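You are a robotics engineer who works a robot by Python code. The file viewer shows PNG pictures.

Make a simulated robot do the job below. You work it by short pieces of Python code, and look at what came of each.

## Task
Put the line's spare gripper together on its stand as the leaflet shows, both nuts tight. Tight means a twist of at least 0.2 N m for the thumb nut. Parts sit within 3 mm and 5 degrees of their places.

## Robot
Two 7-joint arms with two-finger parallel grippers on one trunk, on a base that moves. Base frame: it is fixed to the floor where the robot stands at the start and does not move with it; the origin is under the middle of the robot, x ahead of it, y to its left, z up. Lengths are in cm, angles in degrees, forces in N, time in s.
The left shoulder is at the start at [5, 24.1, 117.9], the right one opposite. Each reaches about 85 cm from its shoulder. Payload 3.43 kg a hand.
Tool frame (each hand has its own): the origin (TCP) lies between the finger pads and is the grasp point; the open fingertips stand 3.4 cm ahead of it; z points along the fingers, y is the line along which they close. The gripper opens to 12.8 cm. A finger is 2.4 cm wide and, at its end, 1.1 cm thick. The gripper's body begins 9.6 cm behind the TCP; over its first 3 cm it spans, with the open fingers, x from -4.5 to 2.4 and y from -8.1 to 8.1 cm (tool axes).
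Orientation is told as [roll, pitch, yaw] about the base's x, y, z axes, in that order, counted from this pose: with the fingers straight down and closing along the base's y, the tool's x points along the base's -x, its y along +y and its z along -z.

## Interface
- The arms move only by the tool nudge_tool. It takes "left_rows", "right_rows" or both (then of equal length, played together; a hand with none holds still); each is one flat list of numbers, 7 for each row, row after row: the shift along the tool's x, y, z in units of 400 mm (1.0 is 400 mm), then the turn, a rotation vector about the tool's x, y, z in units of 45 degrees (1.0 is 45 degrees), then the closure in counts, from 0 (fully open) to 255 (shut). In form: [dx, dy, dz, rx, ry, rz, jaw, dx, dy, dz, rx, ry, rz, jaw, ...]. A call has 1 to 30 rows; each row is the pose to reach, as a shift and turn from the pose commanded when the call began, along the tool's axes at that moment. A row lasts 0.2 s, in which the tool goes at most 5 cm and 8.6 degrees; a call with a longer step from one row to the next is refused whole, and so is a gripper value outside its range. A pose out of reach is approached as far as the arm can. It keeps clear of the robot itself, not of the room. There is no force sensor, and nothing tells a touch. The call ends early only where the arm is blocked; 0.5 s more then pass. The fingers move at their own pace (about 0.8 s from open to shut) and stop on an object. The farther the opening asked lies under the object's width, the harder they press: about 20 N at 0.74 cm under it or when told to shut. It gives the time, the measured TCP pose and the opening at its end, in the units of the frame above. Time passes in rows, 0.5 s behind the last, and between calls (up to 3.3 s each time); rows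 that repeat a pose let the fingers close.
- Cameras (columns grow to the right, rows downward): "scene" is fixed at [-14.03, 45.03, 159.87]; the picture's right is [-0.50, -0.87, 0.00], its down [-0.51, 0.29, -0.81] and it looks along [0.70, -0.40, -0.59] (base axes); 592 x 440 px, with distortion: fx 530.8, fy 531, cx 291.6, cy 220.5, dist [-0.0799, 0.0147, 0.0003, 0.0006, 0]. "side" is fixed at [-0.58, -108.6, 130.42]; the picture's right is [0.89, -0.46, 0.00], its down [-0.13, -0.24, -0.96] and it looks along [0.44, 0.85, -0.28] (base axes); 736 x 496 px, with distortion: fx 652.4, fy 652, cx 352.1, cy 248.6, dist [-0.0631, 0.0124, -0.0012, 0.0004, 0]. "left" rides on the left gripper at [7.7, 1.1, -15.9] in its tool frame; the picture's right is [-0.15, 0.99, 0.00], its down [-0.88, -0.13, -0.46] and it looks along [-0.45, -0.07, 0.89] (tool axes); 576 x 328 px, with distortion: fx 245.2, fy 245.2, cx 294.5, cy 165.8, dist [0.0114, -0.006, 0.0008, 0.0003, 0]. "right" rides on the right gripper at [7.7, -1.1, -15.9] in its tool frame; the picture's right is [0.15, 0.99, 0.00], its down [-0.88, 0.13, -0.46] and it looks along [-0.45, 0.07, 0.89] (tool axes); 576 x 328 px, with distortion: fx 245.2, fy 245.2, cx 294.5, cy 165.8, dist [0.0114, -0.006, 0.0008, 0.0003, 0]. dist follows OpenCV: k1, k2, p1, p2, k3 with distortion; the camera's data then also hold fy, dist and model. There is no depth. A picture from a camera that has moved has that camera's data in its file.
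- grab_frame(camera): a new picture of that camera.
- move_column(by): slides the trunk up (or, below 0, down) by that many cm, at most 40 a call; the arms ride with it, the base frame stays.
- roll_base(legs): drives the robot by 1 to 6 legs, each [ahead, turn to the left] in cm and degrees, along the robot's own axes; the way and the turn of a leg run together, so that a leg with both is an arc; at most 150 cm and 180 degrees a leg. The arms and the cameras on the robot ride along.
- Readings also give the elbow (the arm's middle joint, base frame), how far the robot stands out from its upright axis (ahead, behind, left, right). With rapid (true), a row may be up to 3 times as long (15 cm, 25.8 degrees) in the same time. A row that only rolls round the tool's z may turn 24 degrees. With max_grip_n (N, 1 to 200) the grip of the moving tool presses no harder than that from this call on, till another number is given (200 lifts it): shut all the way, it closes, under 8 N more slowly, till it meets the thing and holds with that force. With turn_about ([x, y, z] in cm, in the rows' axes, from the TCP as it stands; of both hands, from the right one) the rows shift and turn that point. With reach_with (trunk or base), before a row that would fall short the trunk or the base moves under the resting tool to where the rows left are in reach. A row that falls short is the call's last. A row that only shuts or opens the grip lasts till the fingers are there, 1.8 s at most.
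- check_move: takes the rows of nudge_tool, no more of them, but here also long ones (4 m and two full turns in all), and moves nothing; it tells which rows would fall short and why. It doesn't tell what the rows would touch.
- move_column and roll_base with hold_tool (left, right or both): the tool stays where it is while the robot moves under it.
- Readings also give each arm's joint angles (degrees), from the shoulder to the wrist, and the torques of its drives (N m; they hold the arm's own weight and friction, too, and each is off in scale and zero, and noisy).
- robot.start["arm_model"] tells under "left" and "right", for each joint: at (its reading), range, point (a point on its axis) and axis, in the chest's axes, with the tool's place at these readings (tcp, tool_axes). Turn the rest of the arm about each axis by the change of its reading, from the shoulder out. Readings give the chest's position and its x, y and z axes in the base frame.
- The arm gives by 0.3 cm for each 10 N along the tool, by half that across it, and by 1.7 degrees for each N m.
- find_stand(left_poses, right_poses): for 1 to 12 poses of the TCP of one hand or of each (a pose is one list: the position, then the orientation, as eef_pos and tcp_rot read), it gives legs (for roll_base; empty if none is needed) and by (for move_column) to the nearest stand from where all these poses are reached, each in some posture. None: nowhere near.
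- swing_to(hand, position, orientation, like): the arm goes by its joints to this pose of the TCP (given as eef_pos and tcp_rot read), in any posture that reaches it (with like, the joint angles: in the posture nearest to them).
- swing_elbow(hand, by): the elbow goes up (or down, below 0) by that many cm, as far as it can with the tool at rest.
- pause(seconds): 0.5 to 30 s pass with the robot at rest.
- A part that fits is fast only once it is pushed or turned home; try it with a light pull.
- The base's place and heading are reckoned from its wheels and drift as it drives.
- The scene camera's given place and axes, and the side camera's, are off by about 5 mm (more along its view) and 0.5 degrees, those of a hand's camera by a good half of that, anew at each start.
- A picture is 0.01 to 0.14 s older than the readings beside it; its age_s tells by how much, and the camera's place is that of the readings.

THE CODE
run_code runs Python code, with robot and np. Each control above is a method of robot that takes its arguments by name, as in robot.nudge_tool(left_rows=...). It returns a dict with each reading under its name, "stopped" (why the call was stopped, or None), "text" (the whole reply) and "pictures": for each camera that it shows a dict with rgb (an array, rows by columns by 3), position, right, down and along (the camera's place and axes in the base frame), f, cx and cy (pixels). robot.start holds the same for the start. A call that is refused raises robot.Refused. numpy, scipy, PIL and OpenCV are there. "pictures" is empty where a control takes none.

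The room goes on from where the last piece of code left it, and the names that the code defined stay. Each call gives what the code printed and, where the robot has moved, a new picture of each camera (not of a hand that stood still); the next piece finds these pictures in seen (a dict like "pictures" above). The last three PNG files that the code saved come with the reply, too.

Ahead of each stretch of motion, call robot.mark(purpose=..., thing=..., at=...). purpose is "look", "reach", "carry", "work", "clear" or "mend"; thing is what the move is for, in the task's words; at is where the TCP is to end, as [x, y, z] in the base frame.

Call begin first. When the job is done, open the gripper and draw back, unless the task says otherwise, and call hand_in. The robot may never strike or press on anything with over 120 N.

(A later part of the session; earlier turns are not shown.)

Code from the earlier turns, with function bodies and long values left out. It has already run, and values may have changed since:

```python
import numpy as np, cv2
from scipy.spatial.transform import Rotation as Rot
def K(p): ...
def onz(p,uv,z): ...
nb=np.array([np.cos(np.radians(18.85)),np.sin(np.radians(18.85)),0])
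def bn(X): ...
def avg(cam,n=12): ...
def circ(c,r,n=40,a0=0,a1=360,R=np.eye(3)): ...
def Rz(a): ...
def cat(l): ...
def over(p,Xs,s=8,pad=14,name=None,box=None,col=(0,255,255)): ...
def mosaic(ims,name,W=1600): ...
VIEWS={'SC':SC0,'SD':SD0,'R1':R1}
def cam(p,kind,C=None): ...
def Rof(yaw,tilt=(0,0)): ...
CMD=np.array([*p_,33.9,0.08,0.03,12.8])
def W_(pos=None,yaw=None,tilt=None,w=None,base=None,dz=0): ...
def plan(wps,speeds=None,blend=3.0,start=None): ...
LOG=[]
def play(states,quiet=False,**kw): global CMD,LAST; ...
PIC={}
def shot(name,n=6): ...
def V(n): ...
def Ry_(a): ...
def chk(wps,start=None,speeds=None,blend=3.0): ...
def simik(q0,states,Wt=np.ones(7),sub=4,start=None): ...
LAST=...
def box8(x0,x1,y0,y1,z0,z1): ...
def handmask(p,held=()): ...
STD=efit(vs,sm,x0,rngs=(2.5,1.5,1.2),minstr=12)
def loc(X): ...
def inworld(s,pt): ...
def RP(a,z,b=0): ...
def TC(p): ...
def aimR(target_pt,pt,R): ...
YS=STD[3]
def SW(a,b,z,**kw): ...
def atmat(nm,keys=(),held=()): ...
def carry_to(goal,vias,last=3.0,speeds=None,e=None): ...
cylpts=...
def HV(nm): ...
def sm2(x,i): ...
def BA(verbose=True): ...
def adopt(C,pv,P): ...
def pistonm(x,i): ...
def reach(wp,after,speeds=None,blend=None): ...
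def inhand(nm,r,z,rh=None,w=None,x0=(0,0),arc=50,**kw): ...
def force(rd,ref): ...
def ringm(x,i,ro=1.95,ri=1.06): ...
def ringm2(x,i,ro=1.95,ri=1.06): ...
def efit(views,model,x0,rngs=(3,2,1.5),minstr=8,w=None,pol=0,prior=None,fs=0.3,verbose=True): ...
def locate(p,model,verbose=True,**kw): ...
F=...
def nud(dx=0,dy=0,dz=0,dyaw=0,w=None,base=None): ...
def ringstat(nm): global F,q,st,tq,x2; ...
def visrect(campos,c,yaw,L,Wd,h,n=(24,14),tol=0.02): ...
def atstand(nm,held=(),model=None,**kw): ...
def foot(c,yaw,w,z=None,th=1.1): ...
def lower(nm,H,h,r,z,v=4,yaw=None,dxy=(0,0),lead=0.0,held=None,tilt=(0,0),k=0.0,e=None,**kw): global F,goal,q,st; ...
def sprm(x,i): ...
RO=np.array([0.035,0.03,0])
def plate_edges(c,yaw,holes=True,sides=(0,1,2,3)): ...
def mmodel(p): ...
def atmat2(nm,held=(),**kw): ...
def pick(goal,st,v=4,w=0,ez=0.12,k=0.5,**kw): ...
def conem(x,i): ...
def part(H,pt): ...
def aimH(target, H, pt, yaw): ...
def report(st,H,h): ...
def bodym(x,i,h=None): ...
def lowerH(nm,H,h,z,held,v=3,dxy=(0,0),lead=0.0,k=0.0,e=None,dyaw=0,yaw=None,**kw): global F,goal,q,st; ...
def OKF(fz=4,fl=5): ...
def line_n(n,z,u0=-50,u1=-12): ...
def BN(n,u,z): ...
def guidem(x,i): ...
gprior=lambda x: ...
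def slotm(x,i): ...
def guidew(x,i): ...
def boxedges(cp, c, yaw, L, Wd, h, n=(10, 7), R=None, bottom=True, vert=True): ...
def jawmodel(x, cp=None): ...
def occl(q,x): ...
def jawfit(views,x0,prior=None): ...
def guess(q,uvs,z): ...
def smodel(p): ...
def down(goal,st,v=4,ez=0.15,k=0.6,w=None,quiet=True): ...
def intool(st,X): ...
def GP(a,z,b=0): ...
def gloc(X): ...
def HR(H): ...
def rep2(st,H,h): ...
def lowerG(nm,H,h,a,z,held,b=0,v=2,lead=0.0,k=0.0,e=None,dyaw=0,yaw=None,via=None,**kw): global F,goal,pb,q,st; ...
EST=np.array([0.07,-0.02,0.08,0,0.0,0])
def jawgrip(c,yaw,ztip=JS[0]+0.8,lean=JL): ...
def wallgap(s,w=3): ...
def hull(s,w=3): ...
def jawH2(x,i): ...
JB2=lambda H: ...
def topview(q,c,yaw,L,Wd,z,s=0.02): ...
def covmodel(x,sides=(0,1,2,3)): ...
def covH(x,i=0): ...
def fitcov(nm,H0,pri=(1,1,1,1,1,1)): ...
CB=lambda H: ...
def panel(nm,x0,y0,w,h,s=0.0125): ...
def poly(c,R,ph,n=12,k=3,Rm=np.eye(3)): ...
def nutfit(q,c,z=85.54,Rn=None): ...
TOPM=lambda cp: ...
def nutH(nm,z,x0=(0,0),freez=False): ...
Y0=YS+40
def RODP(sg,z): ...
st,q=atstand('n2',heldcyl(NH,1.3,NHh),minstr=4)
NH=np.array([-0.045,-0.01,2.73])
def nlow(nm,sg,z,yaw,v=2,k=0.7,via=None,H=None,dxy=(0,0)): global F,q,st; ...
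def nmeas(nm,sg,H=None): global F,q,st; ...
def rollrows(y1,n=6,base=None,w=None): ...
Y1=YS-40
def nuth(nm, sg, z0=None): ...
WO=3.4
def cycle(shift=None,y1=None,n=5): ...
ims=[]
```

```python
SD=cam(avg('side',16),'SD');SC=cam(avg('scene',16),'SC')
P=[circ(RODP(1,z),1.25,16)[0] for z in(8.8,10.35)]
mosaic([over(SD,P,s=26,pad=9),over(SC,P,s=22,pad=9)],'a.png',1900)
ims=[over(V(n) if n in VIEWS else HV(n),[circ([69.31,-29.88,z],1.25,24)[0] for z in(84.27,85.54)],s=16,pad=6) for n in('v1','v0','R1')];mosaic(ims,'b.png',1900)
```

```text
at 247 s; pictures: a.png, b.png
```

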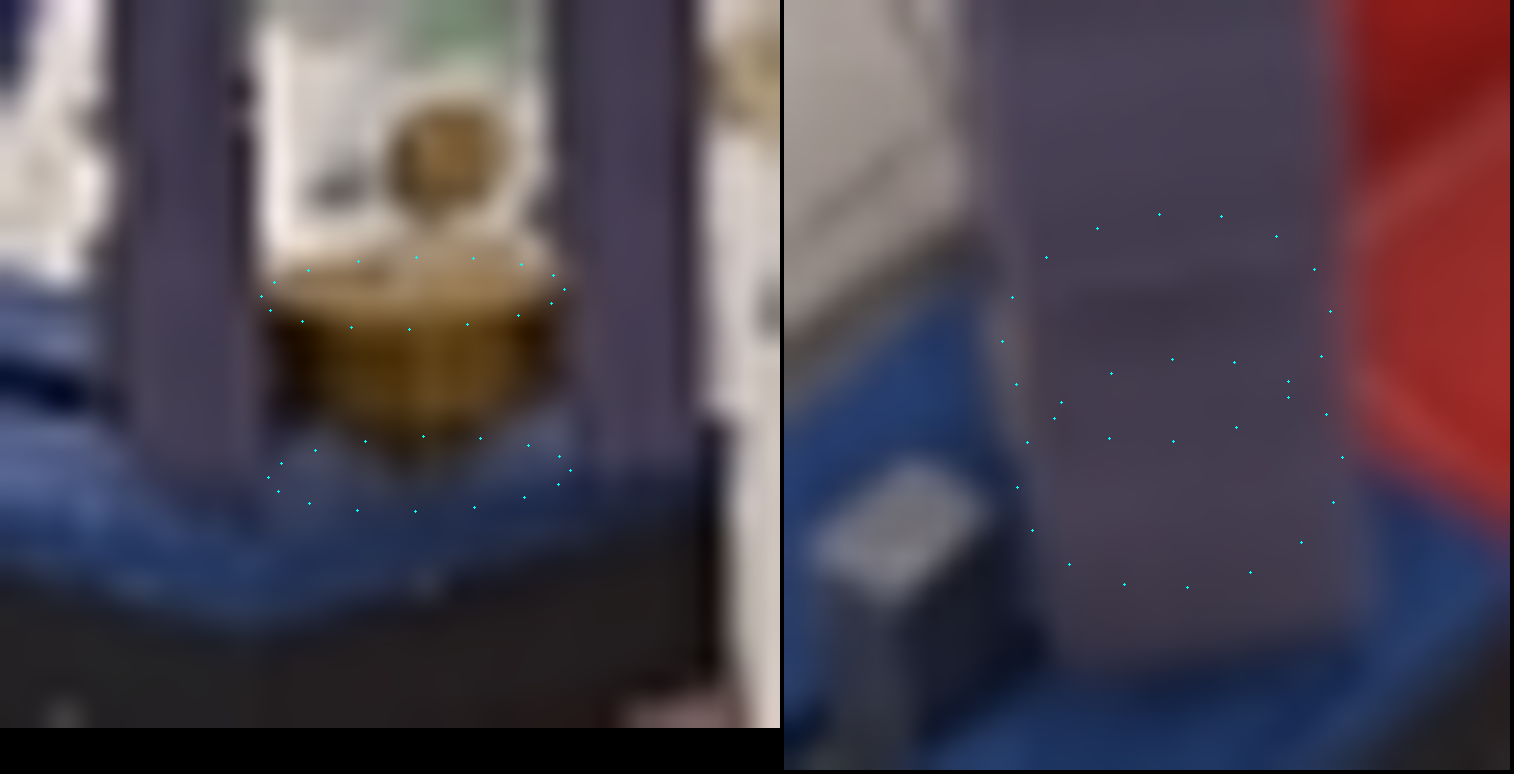

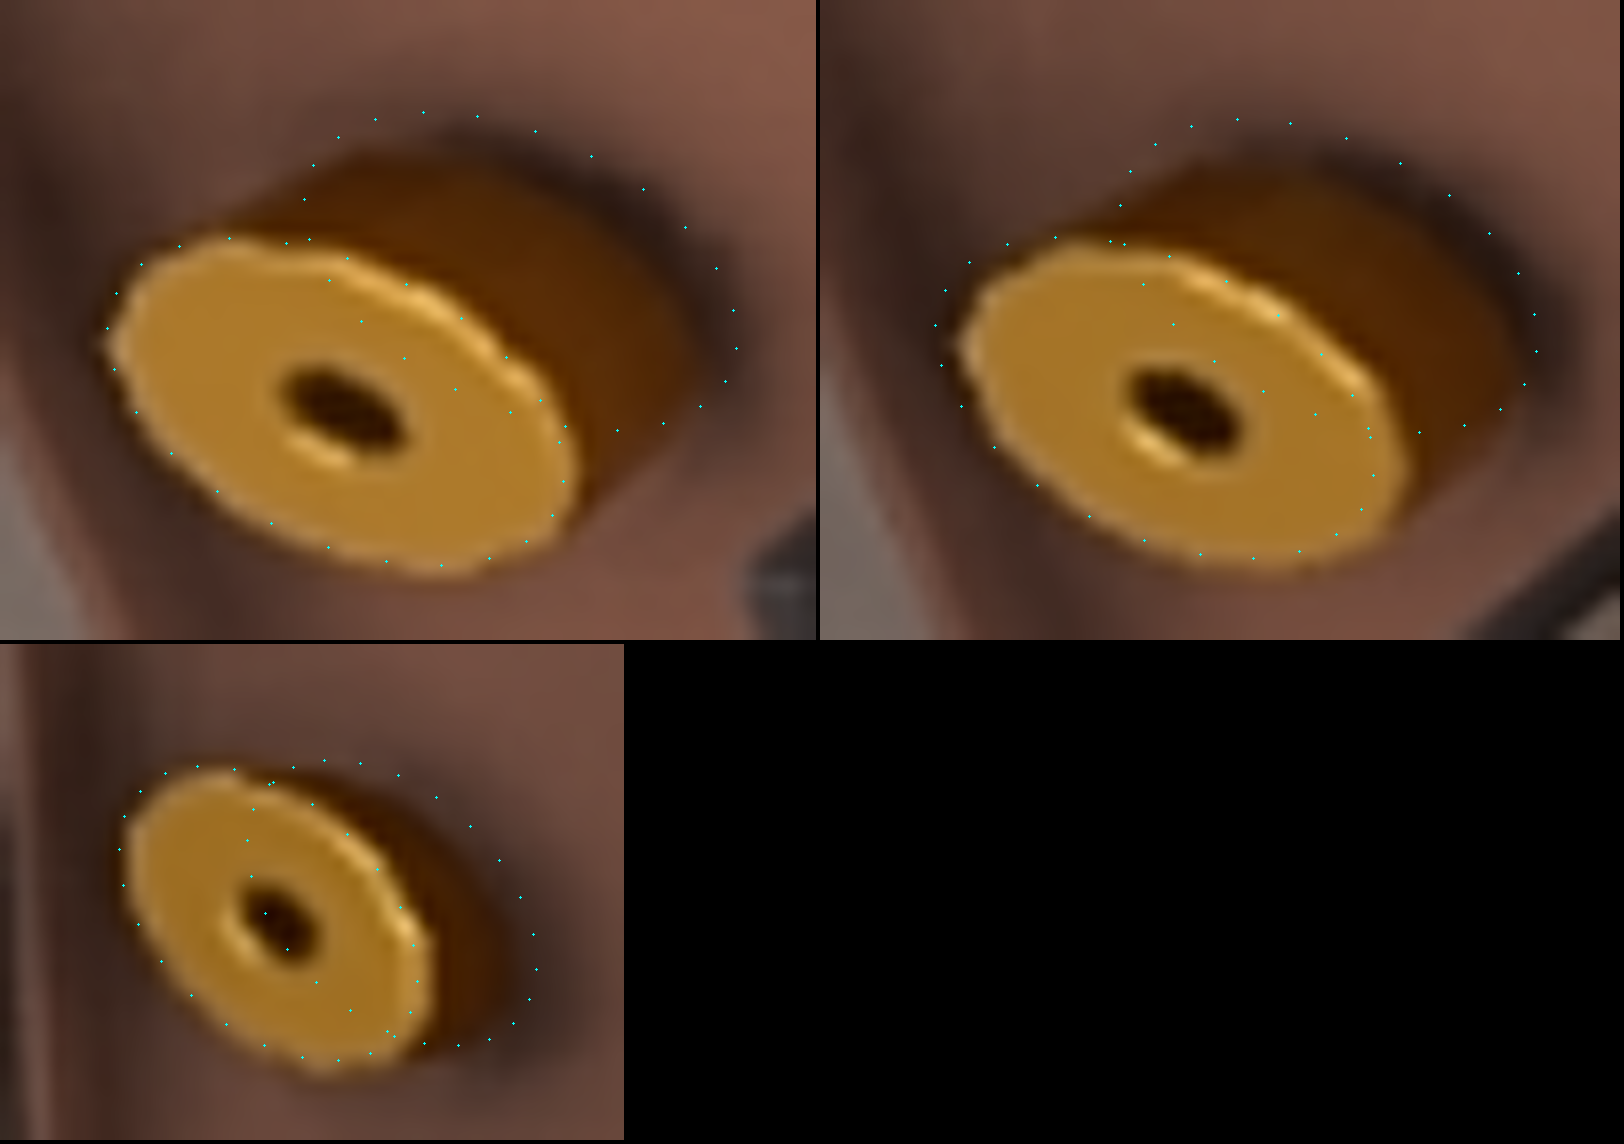

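```python
ims=[];NT=[10.424,10.447,10.394,10.41,10.38,10.35]
for i in range(13,21):
    nm='n%d'%i;cycle((0,0,0.1) if i==13 and False else None);nmeas(nm,1);NT.append(nuth(nm,1));ims.append(nuth.im)
    if abs(LAST['right_joint torques'][6])>0.22 or abs(st[3]-CMD[3])>1.0: break
print(np.polyfit(np.arange(len(NT)),NT,1))
mosaic(ims,'a.png',1900)
```

```text
n13 t 251.3 err [ 0.05 -0.01 -0.04 -0.35  0.04 -0.23] bottom [-0.08 -0.03  8.57] F [ 1.06  2.58 -2.64] Mz 0.08 w 2.44
   nut top 10.334 r 1.239 tip [-0.04 -0.04] 0.203
n14 t 255.3 err [ 0.09 -0.03  0.1  -0.31 -0.17  0.1 ] bottom [-0.04 -0.03  8.71] F [-0.01  0.6  -0.16] Mz 0.05 w 2.49
   nut top 10.321 r 1.23 tip [-0.02 -0.02] 0.207
n15 t 259.1 err [ 0.14  0.01  0.04 -0.3  -0.24  0.31] bottom [-0.07  0.01  8.65] F [ 2.64 -0.63 -0.14] Mz 0.05 w 2.54
   nut top 10.305 r 1.239 tip [-0.01  0.01] 0.202
n16 t 263.1 err [ 0.15  0.08 -0.03 -0.41 -0.01 -0.05] bottom [-0.13  0.08  8.58] F [-1.7   2.08 -2.92] Mz 0.07 w 2.48
   nut top 10.257 r 1.246 tip [-0.01  0.01] 0.205
n17 t 266.9 err [ 0.08 -0.12  0.   -0.5  -0.26  0.22] bottom [ 0.04 -0.08  8.61] F [ 4.74 -1.53 -0.47] Mz 0.06 w 2.49
   nut top 10.254 r 1.236 tip [-0.01 -0.01] 0.204
n18 t 270.9 err [ 0.1   0.   -0.06 -0.32 -0.16  0.08] bottom [-0.07 -0.01  8.55] F [ 1.69  1.52 -2.34] Mz 0.06 w 2.52
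   nut top 10.259 r 1.228 tip [-0.06 -0.  ] 0.197
n19 t 274.9 err [ 0.12 -0.03  0.12 -0.3  -0.01  0.1 ] bottom [-0.04  0.    8.73] F [ 0.09  0.08 -0.19] Mz 0.09 w 2.45
   nut top 10.224 r 1.239 tip [-0.02  0.01] 0.202
n20 t 279.0 err [ 0.14 -0.04  0.11 -0.31  0.06  0.25] bottom [-0.04  0.01  8.72] F [-0.41 -0.23 -1.16] Mz 0.02 w 2.44
   nut top 10.231 r 1.234 tip [-0.01  0.02] 0.201
[-0.02 10.44]
at 279 s; pictures: scene, side, a.png
```

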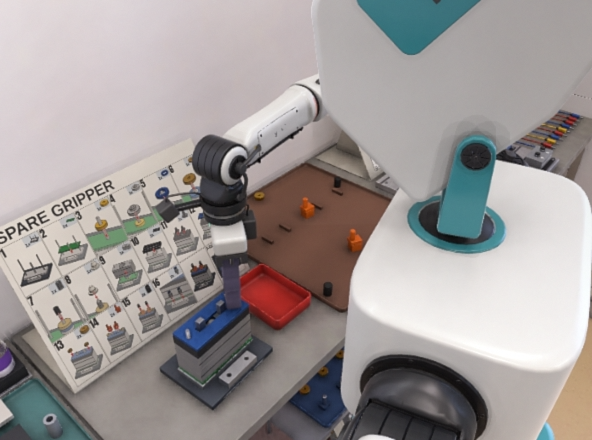

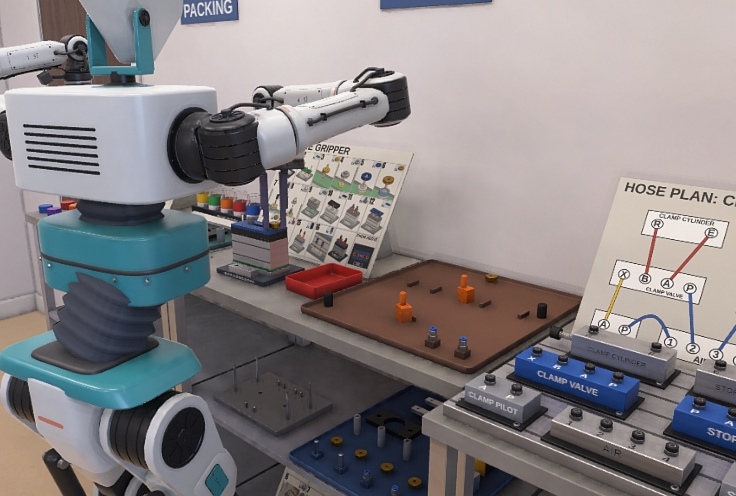

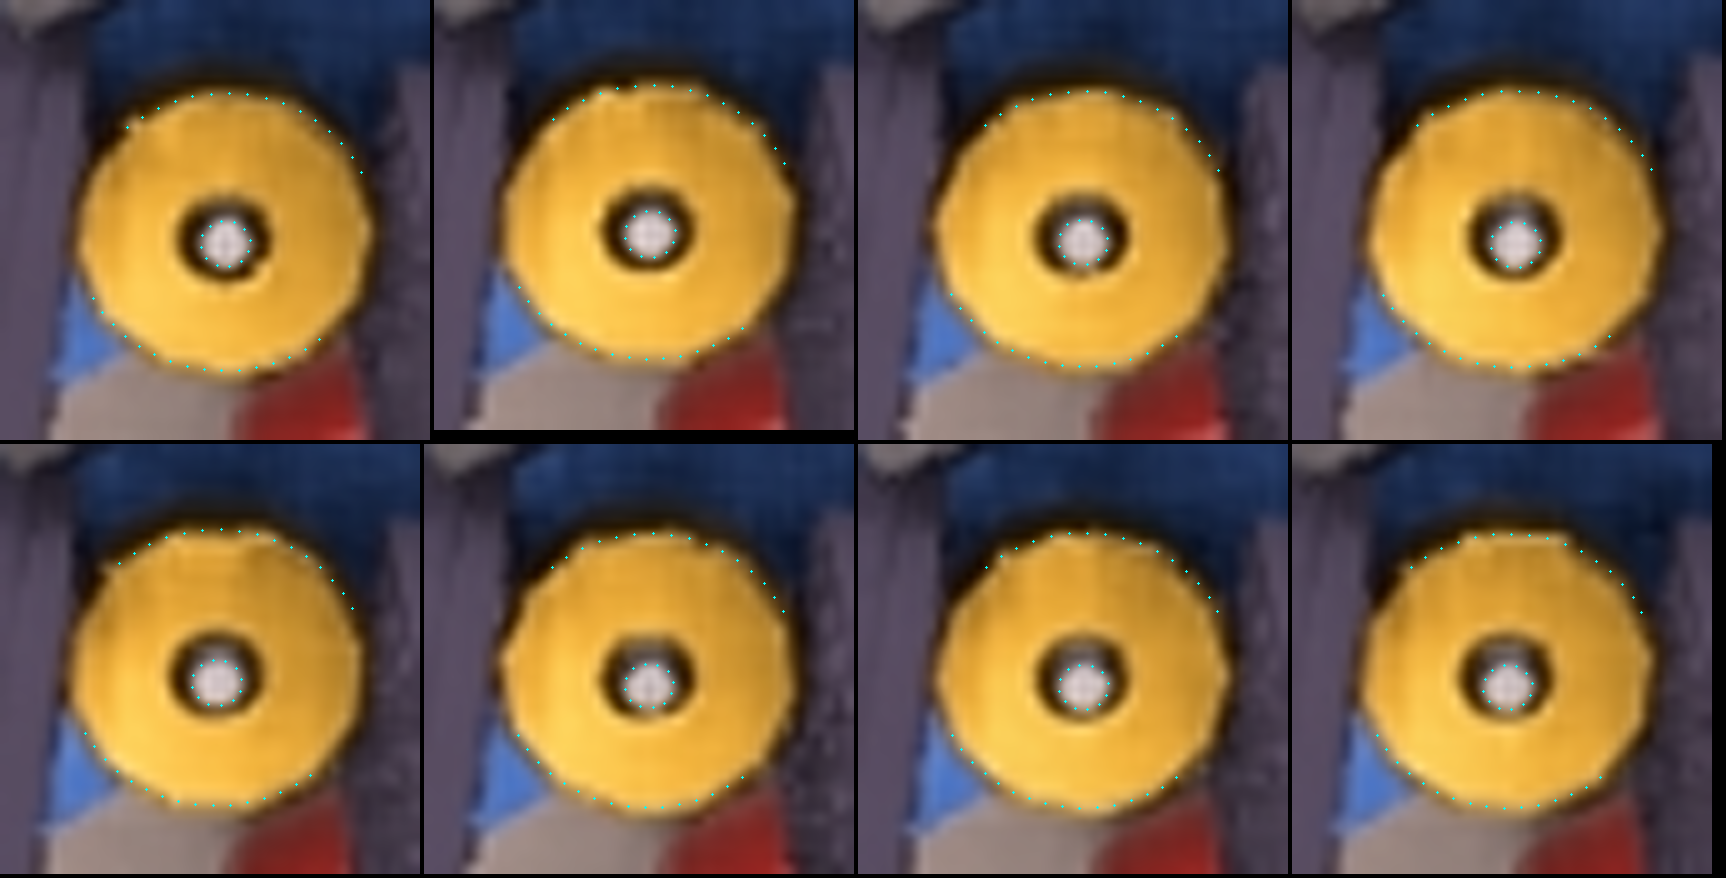

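```python
ims=[]
for i in range(21,29):
    nm='n%d'%i;cycle();nmeas(nm,1);NT.append(nuth(nm,1));ims.append(nuth.im)
    if abs(LAST['right_joint torques'][6])>0.2 or abs(st[3]-CMD[3])>1.0: break
print(np.polyfit(np.arange(len(NT)),NT,1))
SD=cam(avg('side',16),'SD');P=[circ(RODP(1,z),1.25,16)[0] for z in(8.8,NT[-1])]
mosaic(ims+[over(SD,P,s=16,pad=9)],'a.png',1900)
```

```text
n21 t 282.8 err [ 0.1  -0.    0.08 -0.24 -0.32 -0.08] bottom [-0.05 -0.    8.69] F [0.44 0.75 0.14] Mz 0.03 w 2.52
   nut top 10.212 r 1.236 tip [-0.04  0.01] 0.2
n22 t 286.8 err [ 0.12 -0.05  0.08 -0.42 -0.34  0.26] bottom [-0.01 -0.02  8.69] F [ 1.42 -1.33 -0.58] Mz 0.06 w 2.46
   nut top 10.2 r 1.231 tip [-0.03  0.02] 0.196
n23 t 290.8 err [ 0.12 -0.03  0.07 -0.23 -0.24  0.14] bottom [-0.03 -0.01  8.68] F [ 1.45 -1.69  0.58] Mz 0.06 w 2.47
   nut top 10.177 r 1.237 tip [-0.04  0.02] 0.194
n24 t 294.6 err [ 0.08 -0.    0.08  0.14  0.26 -0.18] bottom [-0.09  0.    8.69] F [-2.35  1.97 -1.25] Mz 0.3 w 2.49
   nut top 10.138 r 1.234 tip [-0.06 -0.01] 0.196
[-0.02 10.44]
at 295 s; pictures: scene, side, a.png
```

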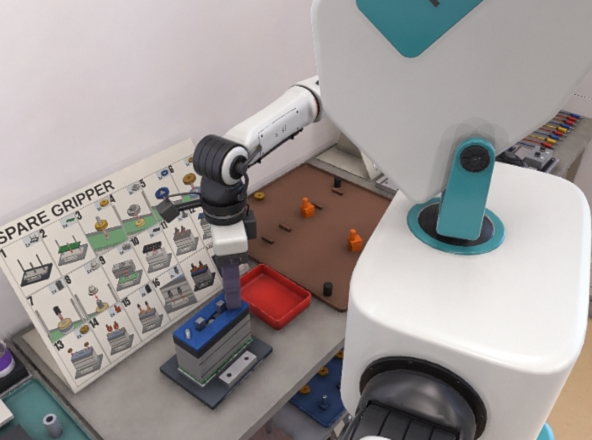

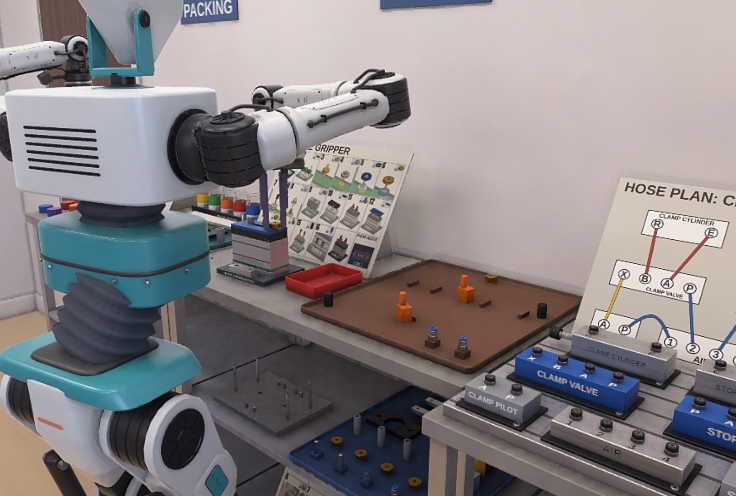

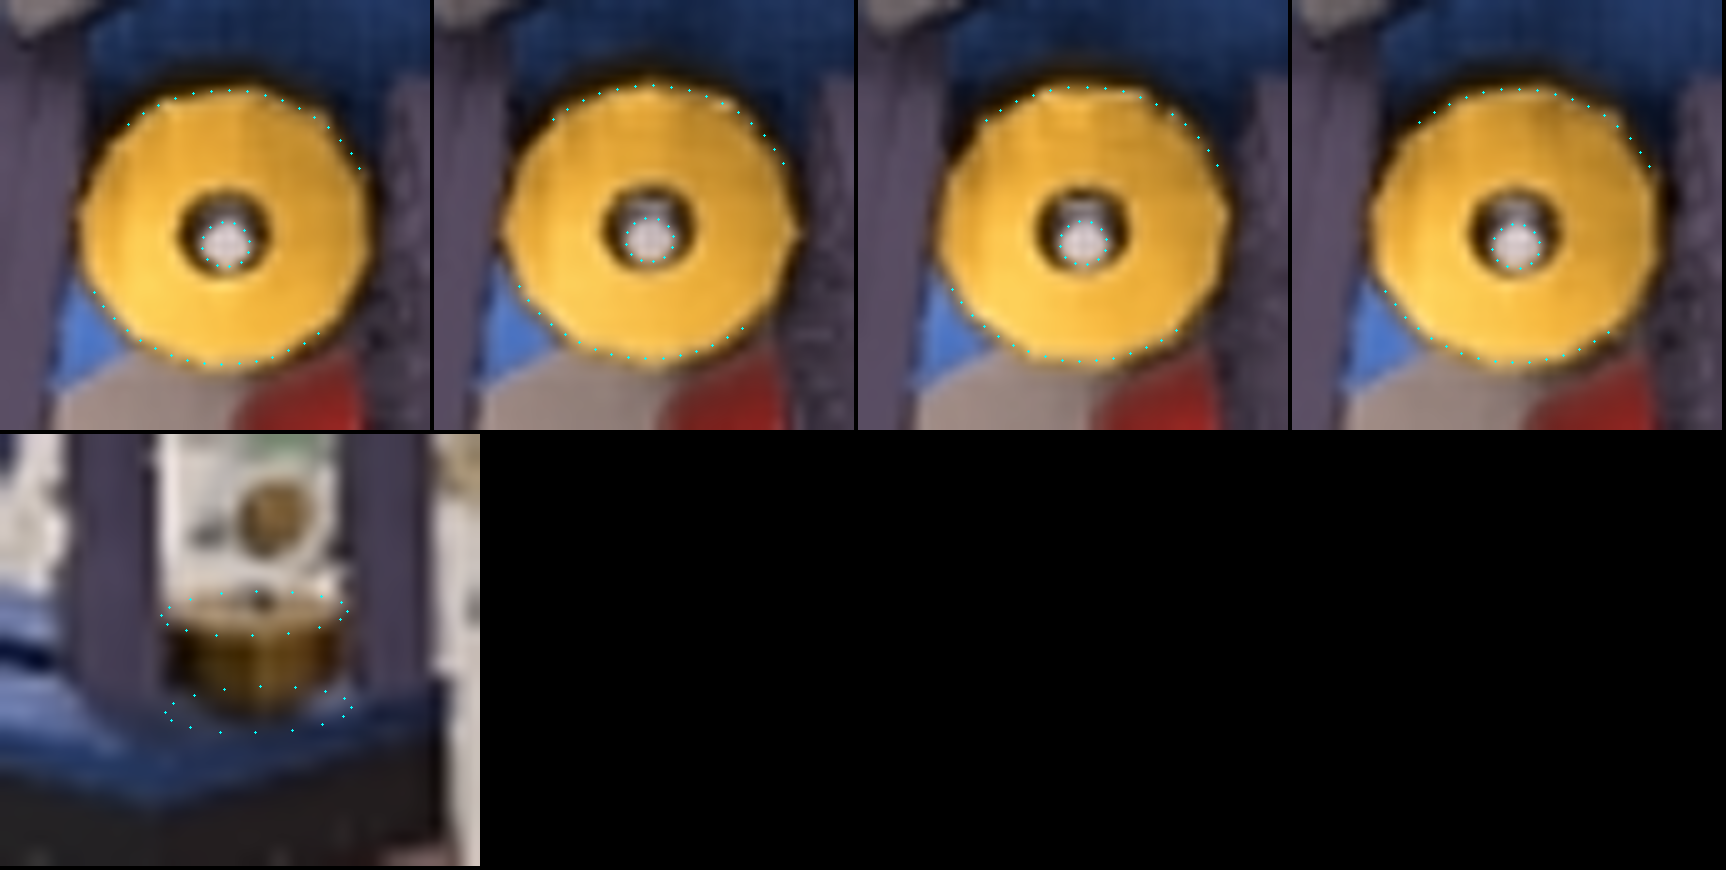

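```python
def nphase(nm,sg,z,qq=None):
    qq=dict(q if qq is None else qq);qq['mask']=handmask(PIC[nm],[]) 
    x,ph,amp=nutfit(qq,RODP(sg,z),z=STD[2]+z);return ph,amp
for nm in('n21','n22','n23','n24'):
    qq=HV(nm);print(nm,nphase(nm,1,10.17,qq))
ph,amp=nphase('n24',1,10.15);print(ph,amp,'hand',(st[3]+90)%30)
ya=ph-90;ya+=30*np.ceil((Y1+35-ya)/30);print(ya)
b=W_(w=WO);S=rollrows(ya,4,base=b);b2=W_(base=S[-1],w=0)
play(np.vstack([b,S,S[-1],b2,rollrows(ya-20,4,base=b2)]),quiet=True);nmeas('n25',1);print(nphase('n25',1,10.15),'hand',(st[3]+90)%30)
```

```text
n21 (np.float64(28.660401179508256), np.float64(0.09087650002121597))
n22 (np.float64(4.558678393743557), np.float64(0.06556714836766032))
n23 (np.float64(16.15720070535935), np.float64(0.05988109589190589))
n24 (np.float64(27.285434001984598), np.float64(0.10607382977479264))
27.10389332663997 0.10473856032808476 hand 12.733660826463975
-62.89610667336003
n25 t 298.2 err [ 0.12 -0.    0.19  0.05  0.11  0.12] bottom [-0.06  0.03  8.8 ] F [-0.65  2.32 -0.29] Mz 0.5 w 2.46
(np.float64(12.591200775220972), np.float64(0.047317900933616985)) hand 7.148920512658421
at 298 s; pictures: scene, right, side
```

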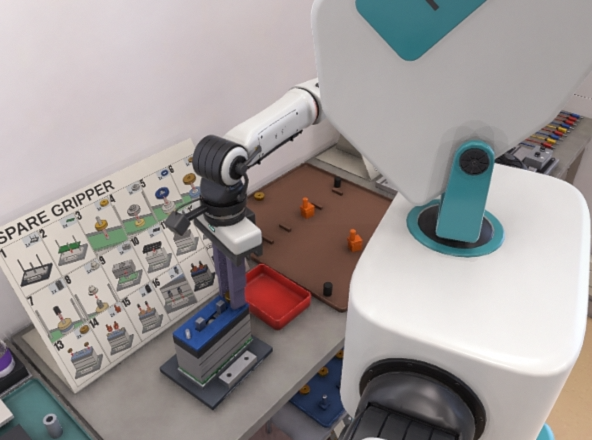

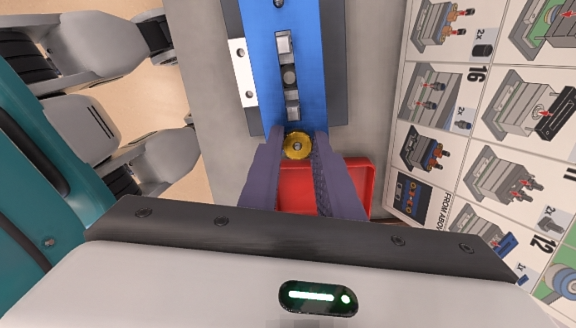

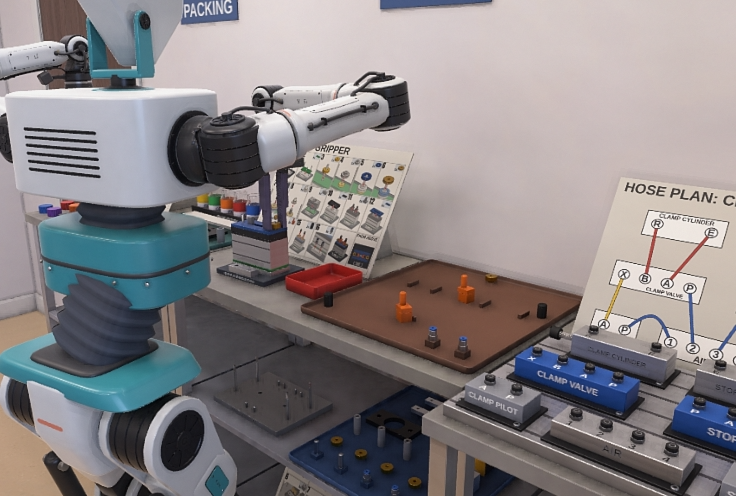

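```python
N1=np.array([86.76,-4.58,85.54]);print(bn(N1))
print('wall foot',[bn(onz(HV('j8'),uv,84.0)) for uv in((276,0),(330,95))])
def wallgap2(s,w=3.6):
    P=np.vstack([box8(-4.5,2.4,-6.3,6.3,-16,-9.6),box8(-5,5,-3.6,3.6,-30,-16),box8(-1.2,1.2,-w/2-1.7,w/2+1.7,-9.6,3.4)])
    X=np.array([inworld(s,p) for p in P]);return (84.5-X@nb).reshape(3,8).min(1)
for yw,ln in((27,11),(18,9),(12,11),(6,14),(-3,17)):
    g=aimR(N1-[0,0,0.62],[0,0,3.43],Rof(yw)@Ry_(-ln));hov=W_(g[:3],g[3],g[4:6],3.6,dz=1.6)
    pl=aimR(RODP(-1,10.5),[0,0,3.43],Rof(Y0)@Ry_(-ln))
    wp=[W_(w=3.6,dz=3.5),W_(BN(55,-14,102),-45,(0,0),3.6),W_(BN(70,-31.5,96),yw-8,g[4:6],3.6),W_(base=hov,dz=2),hov]
    after=[W_(base=hov,dz=-1.6),W_(base=hov,dz=3),W_(BN(66,-30,99),yw,g[4:6]),W_(BN(53,-8,103.5),-15,pl[4:6]),W_(pl[:3],pl[3],pl[4:6],dz=3.5),W_(pl[:3],pl[3],pl[4:6])]
    Q=simik(LAST['right_joint angles'],plan(wp));print(yw,ln,wallgap2(g),chk(wp+after)[:100],np.round(Q[-1]),Q[:,6].min().round())
```

```text
[ 80.63 -32.37  85.54]
wall foot [array([ 85.18, -31.27,  84.  ]), array([ 84.88, -40.98,  84.  ])]
27 11 [1.07 2.17 2.22] every row is in reach [  87.   55.  -95.   60.  -90.   72. -168.    0.] -168.0
18 9 [1.37 1.92 2.64] every row is in reach [  87.   53.  -95.   57.  -90.   75. -160.    0.] -160.0
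12 11 [1.2  2.25 2.29] every row is in reach [  88.   55.  -96.   61.  -93.   73. -151.    0.] -151.0
6 14 [1.29 2.93 1.97] every row is in reach [  88.   57.  -97.   66.  -96.   71. -140.    0.] -140.0
-3 17 [1.07 3.37 1.51] every row is in reach [  89.   57.  -99.   70. -101.   70. -126.    0.] -127.0
at 298 s; pictures: scene, side
```

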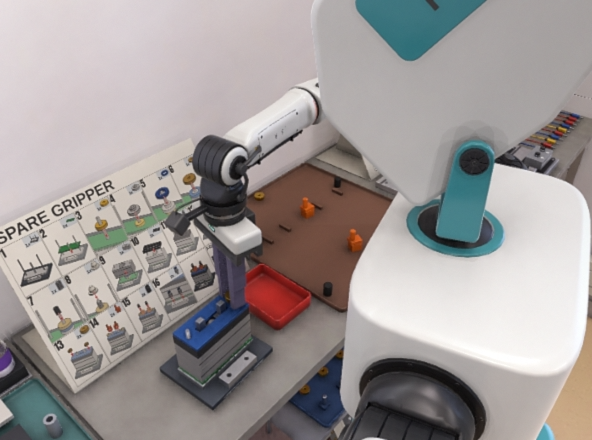

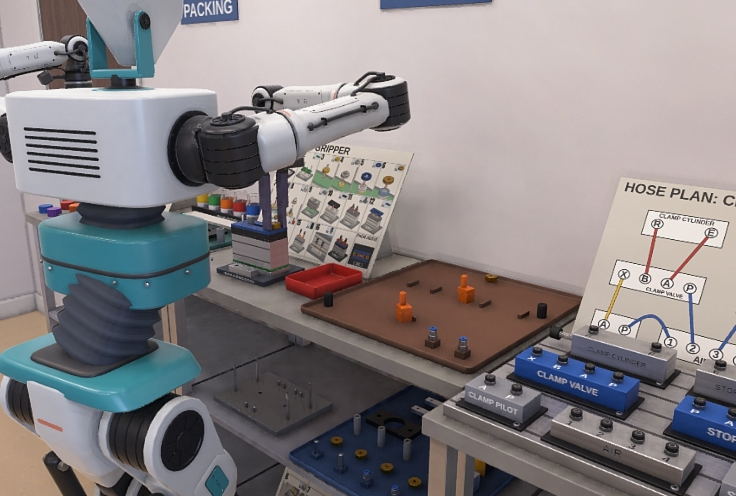

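```python
yw,ln=23,10
robot.mark(purpose='clear',thing='first thumb nut',at=[float(v) for v in CMD[:3]])
play([W_(w=3.6)],quiet=True)
g=aimR(N1-[0,0,0.62],[0,0,3.43],Rof(yw)@Ry_(-ln));hov=W_(g[:3],g[3],g[4:6],3.6,dz=1.5)
pl=aimR(RODP(-1,10.5),[0,0,3.43],Rof(Y0)@Ry_(-ln))
wp=[W_(w=3.6,dz=3.5),W_(BN(55,-14,102),-45,(0,0),3.6),W_(BN(70,-31.5,96),yw-8,g[4:6],3.6),W_(base=hov,dz=2.5),hov]
after=[W_(base=hov,dz=-1.6),W_(base=hov,dz=3),W_(BN(66,-30,99),yw,g[4:6]),W_(BN(53,-8,103.5),-15,pl[4:6]),W_(pl[:3],pl[3],pl[4:6],dz=3.5),W_(pl[:3],pl[3],pl[4:6])]
robot.mark(purpose='reach',thing='second thumb nut',at=[float(v) for v in g[:3]])
print(reach(wp,after,speeds=[12,23,23,18,8],blend=[2,4,4,2]))
st,q=atmat('m0');print(st-CMD[:6]);q['mask']=PIC['m0']['mask']
x,ph,amp=nutfit(q,N1);print(x,ph,amp,intool(st,[x[0],x[1],85.54]))
mosaic([over(q,poly([x[0],x[1],85.54],1.27,ph)[0],s=14,pad=20)],'a.png',1900)
```

```text
t=303.3 rows=20 cmd [86.21 -4.81 89.8  23.    3.91 -9.21  3.6 ] err [-0.13 -0.2   0.33 -0.22 -0.35 -0.02] w 3.55 q [86.3, 54.8, -92.5, 59.1, -92.0, 74.5, -164.0] tau [20.22, 1.22, 4.33, -0.03, -0.14, -0.3, 0.08]
True
[-0.13 -0.2   0.33 -0.22 -0.35 -0.02]
[86.79 -4.49  1.27] 25.950407797286132 0.0939722557103334 [-0.05  0.24  4.66]
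at 303 s; pictures: scene, right, side, a.png
```

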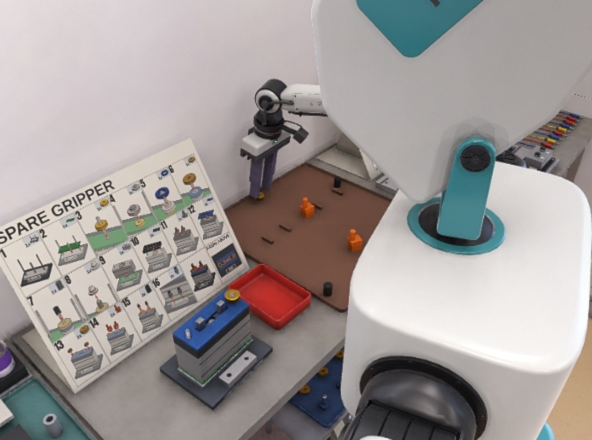

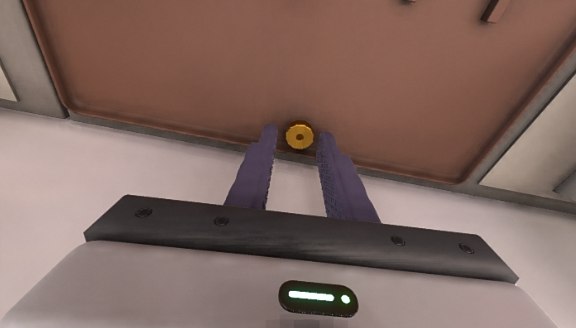

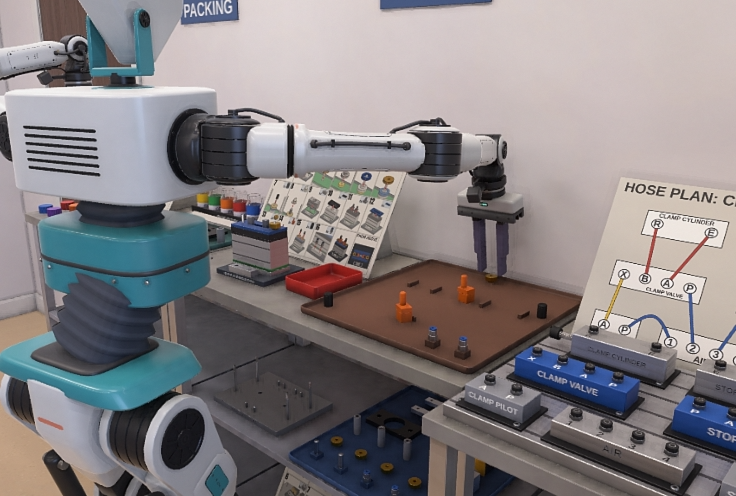

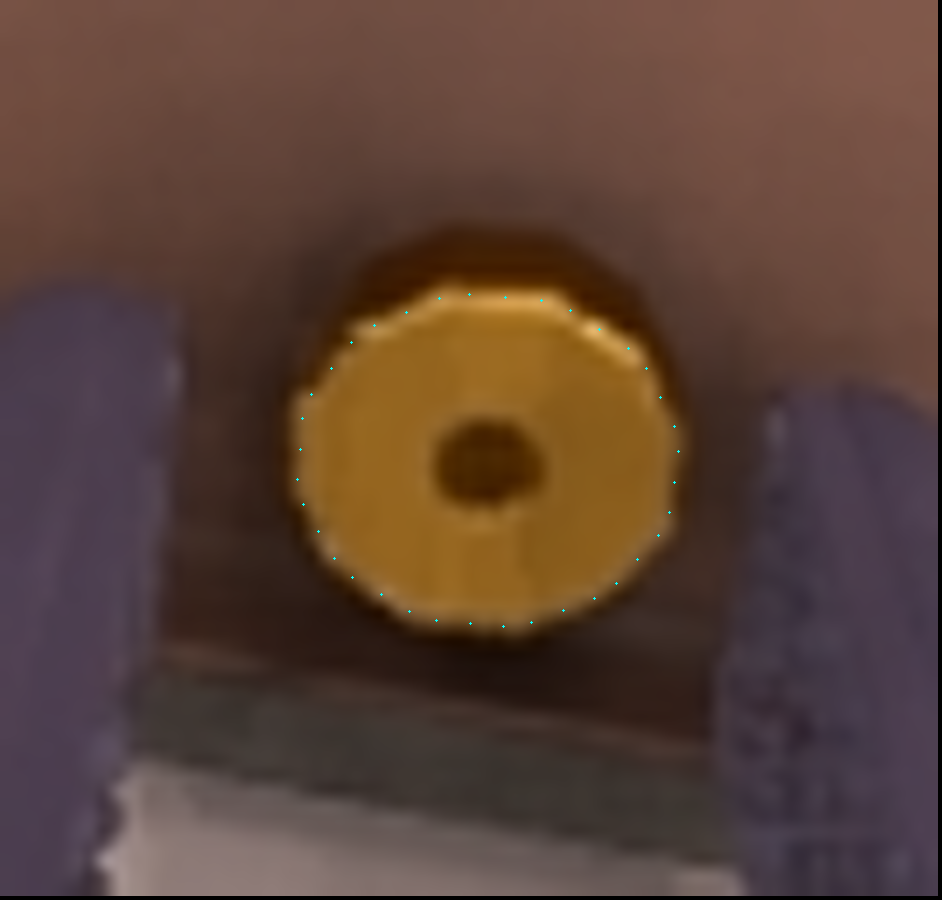

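```python
g=aimR([x[0],x[1],85.54-0.68],[0,0,3.43],Rof(25)@Ry_(-ln))
pick(g,st,v=3,ez=0.25,k=0.7);print('w',LAST['right_gripper_width'])
st,q=atmat('m1');print(st-g,intool(st,[x[0],x[1],85.54]))
e0=Rot.from_matrix(Rof(st[3],st[4:6]).T@Rof(st[3])).as_euler('xyz',degrees=True);print(e0)
def nutH2(nm,H0):
    tq=TC(PIC[nm] if nm in PIC else shot(nm));R=HR(H0)
    def mod(x,i):
        c=part(H0,[x[0],x[1],0]);return cat([circ(c,1.235,14,-55,55,R=R),circ(c,1.235,14,125,235,R=R),circ(c,.36,20,R=R)])
    x=efit([tq],mod,[0,0],rngs=(3,1.5,1.2));nutH2.im=over(tq,mod(x,0)[0],s=14,pad=12)
    return np.array([*part(H0,[x[0],x[1],0]),*H0[3:]])
MH=nutH2('m1',np.array([*intool(st,[x[0],x[1],85.54]),0,e0[1],0]));print(MH)
mosaic([nutH2.im],'a.png',1900)
```

```text
w 2.42
[ 0.12 -0.02  0.22 -0.15  0.16 -0.31] [0.03 0.07 2.96]
[ 0.04 10.34  0.  ]
  fit [-0.074, -0.039] n ['48/48'] med 0.37
[-0.04  0.03  2.97  0.   10.34  0.  ]
at 305 s; pictures: scene, right, side, a.png
```

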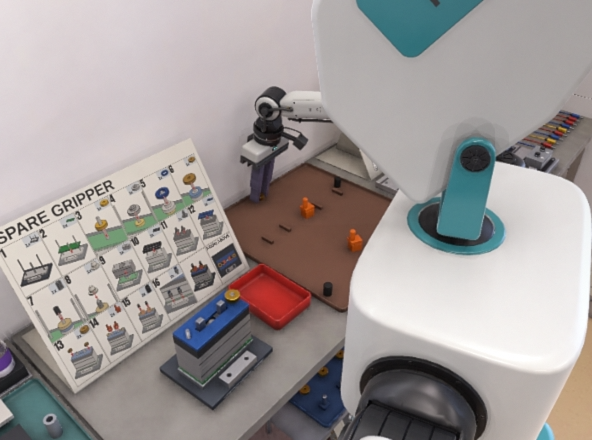

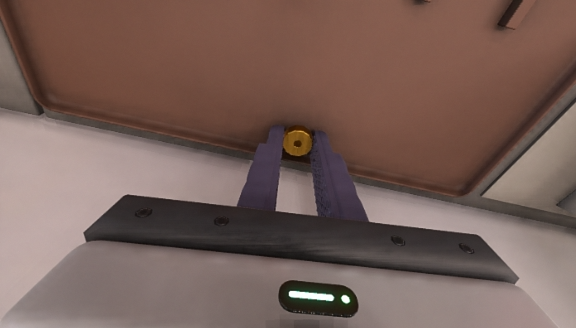

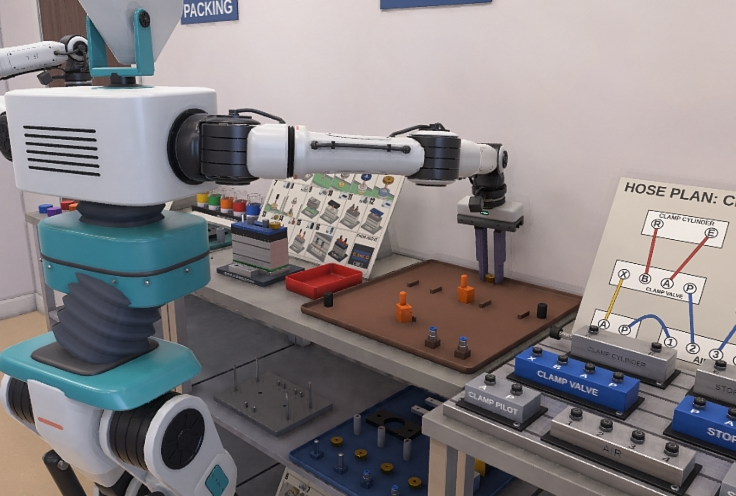

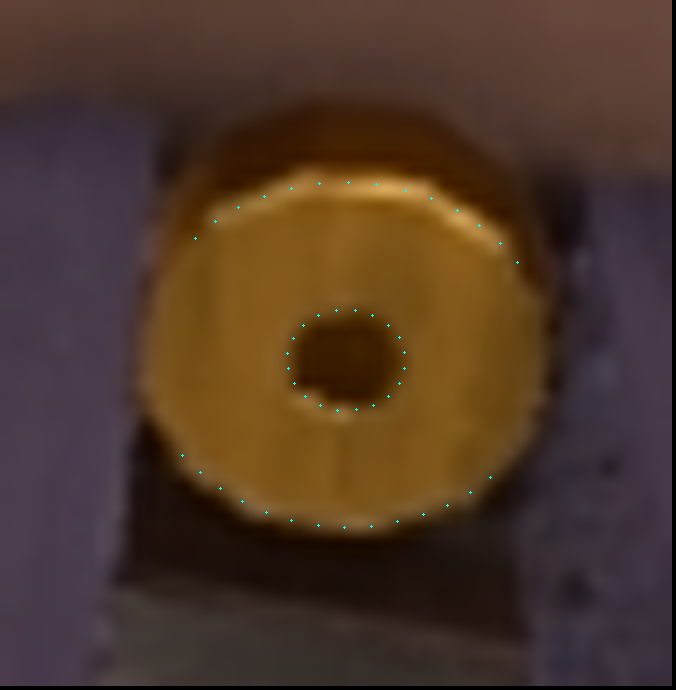

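```python
NHh=1.3
goal=aimH(RODP(-1,11.3),MH,[0,0,NHh],Y0);print(goal)
robot.mark(purpose='carry',thing='second thumb nut',at=[float(v) for v in goal[:3]-[0,0,2.0]])
ok=carry_to(goal,[W_(CMD[:3]-nb*0.8+[0,0,4]),W_(BN(66,-30,99)),W_(BN(52,-8,104),-15,goal[4:6])],last=2.2)
REF=LAST
MB=lambda H:[np.array([part(H,p) for p in cylpts([0,0,0],1.3,NHh)])]
def rmeas(nm,sg,H):
    global st,q,F
    st,q=atstand(nm,MB(H)+[cylpts(RODP(1,8.8),1.35,1.8)],verbose=False,minstr=4);F=force(LAST,REF)
    print(nm,'t',LAST['time'],'err',st-CMD[:6],'bottom',loc(inworld(st,part(H,[0,0,NHh])))-RO-[sg*5.19,0,0],'F',F,'Mz',LAST['right_joint torques'][6],'w',LAST['right_gripper_width'])
rmeas('m2',-1,MH);print(nutH2('m2',MH))
SD=cam(avg('side',12),'SD');SC=cam(avg('scene',12),'SC');P=[np.array([inworld(st,part(MH,p)) for p in circ([0,0,z],1.25,12)[0]]) for z in(0,1.0)]
mosaic([nutH2.im,over(SD,P,s=18,pad=12),over(SC,P,s=14,pad=12)],'a.png',1900)
```

```text
[ 42.8   30.24 101.71 -27.41  -4.76  -9.18]
t=309.7 rows=20 cmd [ 42.73  30.26 101.63 -27.41  -4.76  -9.18   0.  ] err [-0.08  0.22 -0.05 -0.18 -0.19 -0.  ] w 2.42 q [103.6, -1.8, -92.0, 82.7, -82.2, 98.0, -34.6] tau [19.5, 2.89, 4.77, -0.78, -0.23, 0.07, 0.04]
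m2 t 309.7 err [-0.08  0.19 -0.01 -0.16 -0.27 -0.01] bottom [-0.23 -0.06 11.21] F [0. 0. 0.] Mz 0.04 w 2.42
  fit [0.01, 0.005] n ['48/48'] med 0.2
[-0.03  0.03  2.97  0.   10.34  0.  ]
at 310 s; pictures: scene, right, side, a.png
```

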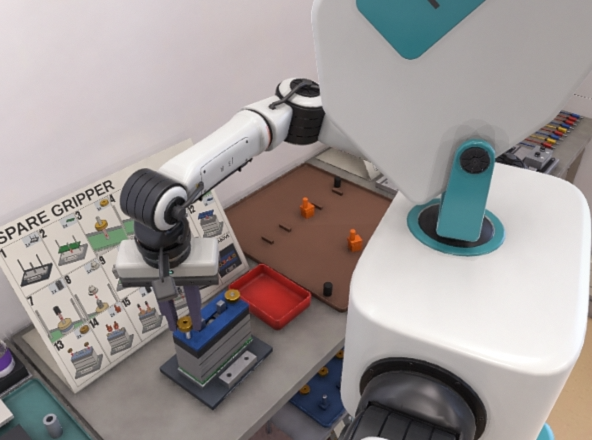

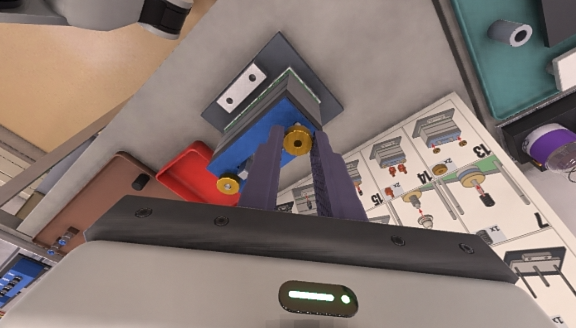

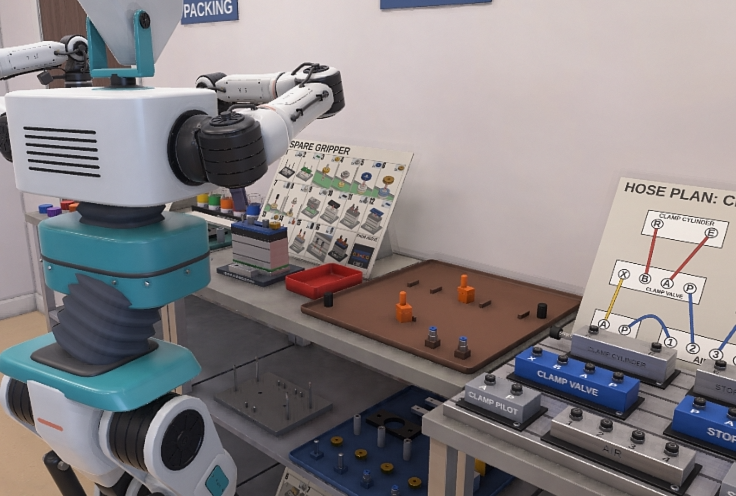

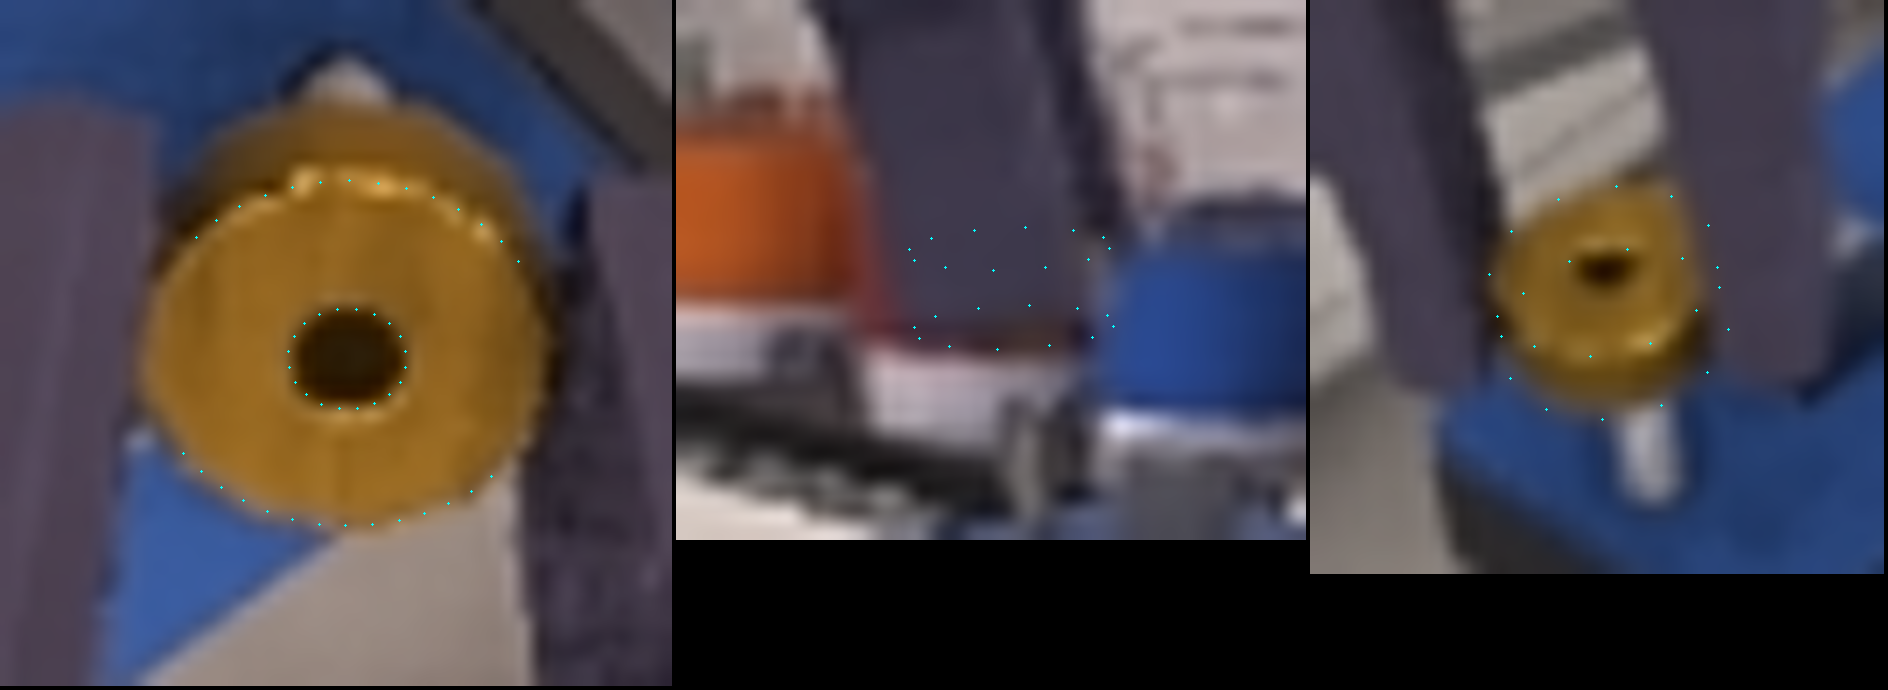

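```python
def rlow(nm,sg,z,H,yaw,v=2,k=0.7,via=None,dxy=(0,0)):
    ee=(1-k)*EST+k*(st-CMD[:6]);ee[3:]=0
    def mk(z):
        s=CMD.copy();s[:6]=aimH(RP(sg*5.19+dxy[0],z,dxy[1]),H,[0,0,NHh],yaw)-ee;return s
    wps=[mk(zz) for zz in (via or [])]+[mk(z)]
    play(plan(wps,[v]*len(wps),blend=0.1),quiet=True);rmeas(nm,sg,H)
rlow('m3',-1,10.7,MH,Y0,k=0.55);print(nutH2('m3',MH));mosaic([nutH2.im,over(q,smodel(PIC['m3'])[0],s=5,pad=20)],'a.png',1900)
```

```text
m3 t 310.6 err [ 0.    0.02 -0.01 -0.18 -0.21 -0.08] bottom [ 0.09 -0.02 10.66] F [-0.08  0.2  -0.82] Mz 0.02 w 2.42
  fit [0.013, 0.005] n ['48/48'] med 0.12
[-0.03  0.03  2.97  0.   10.34  0.  ]
at 311 s; pictures: scene, right, side, a.png
```

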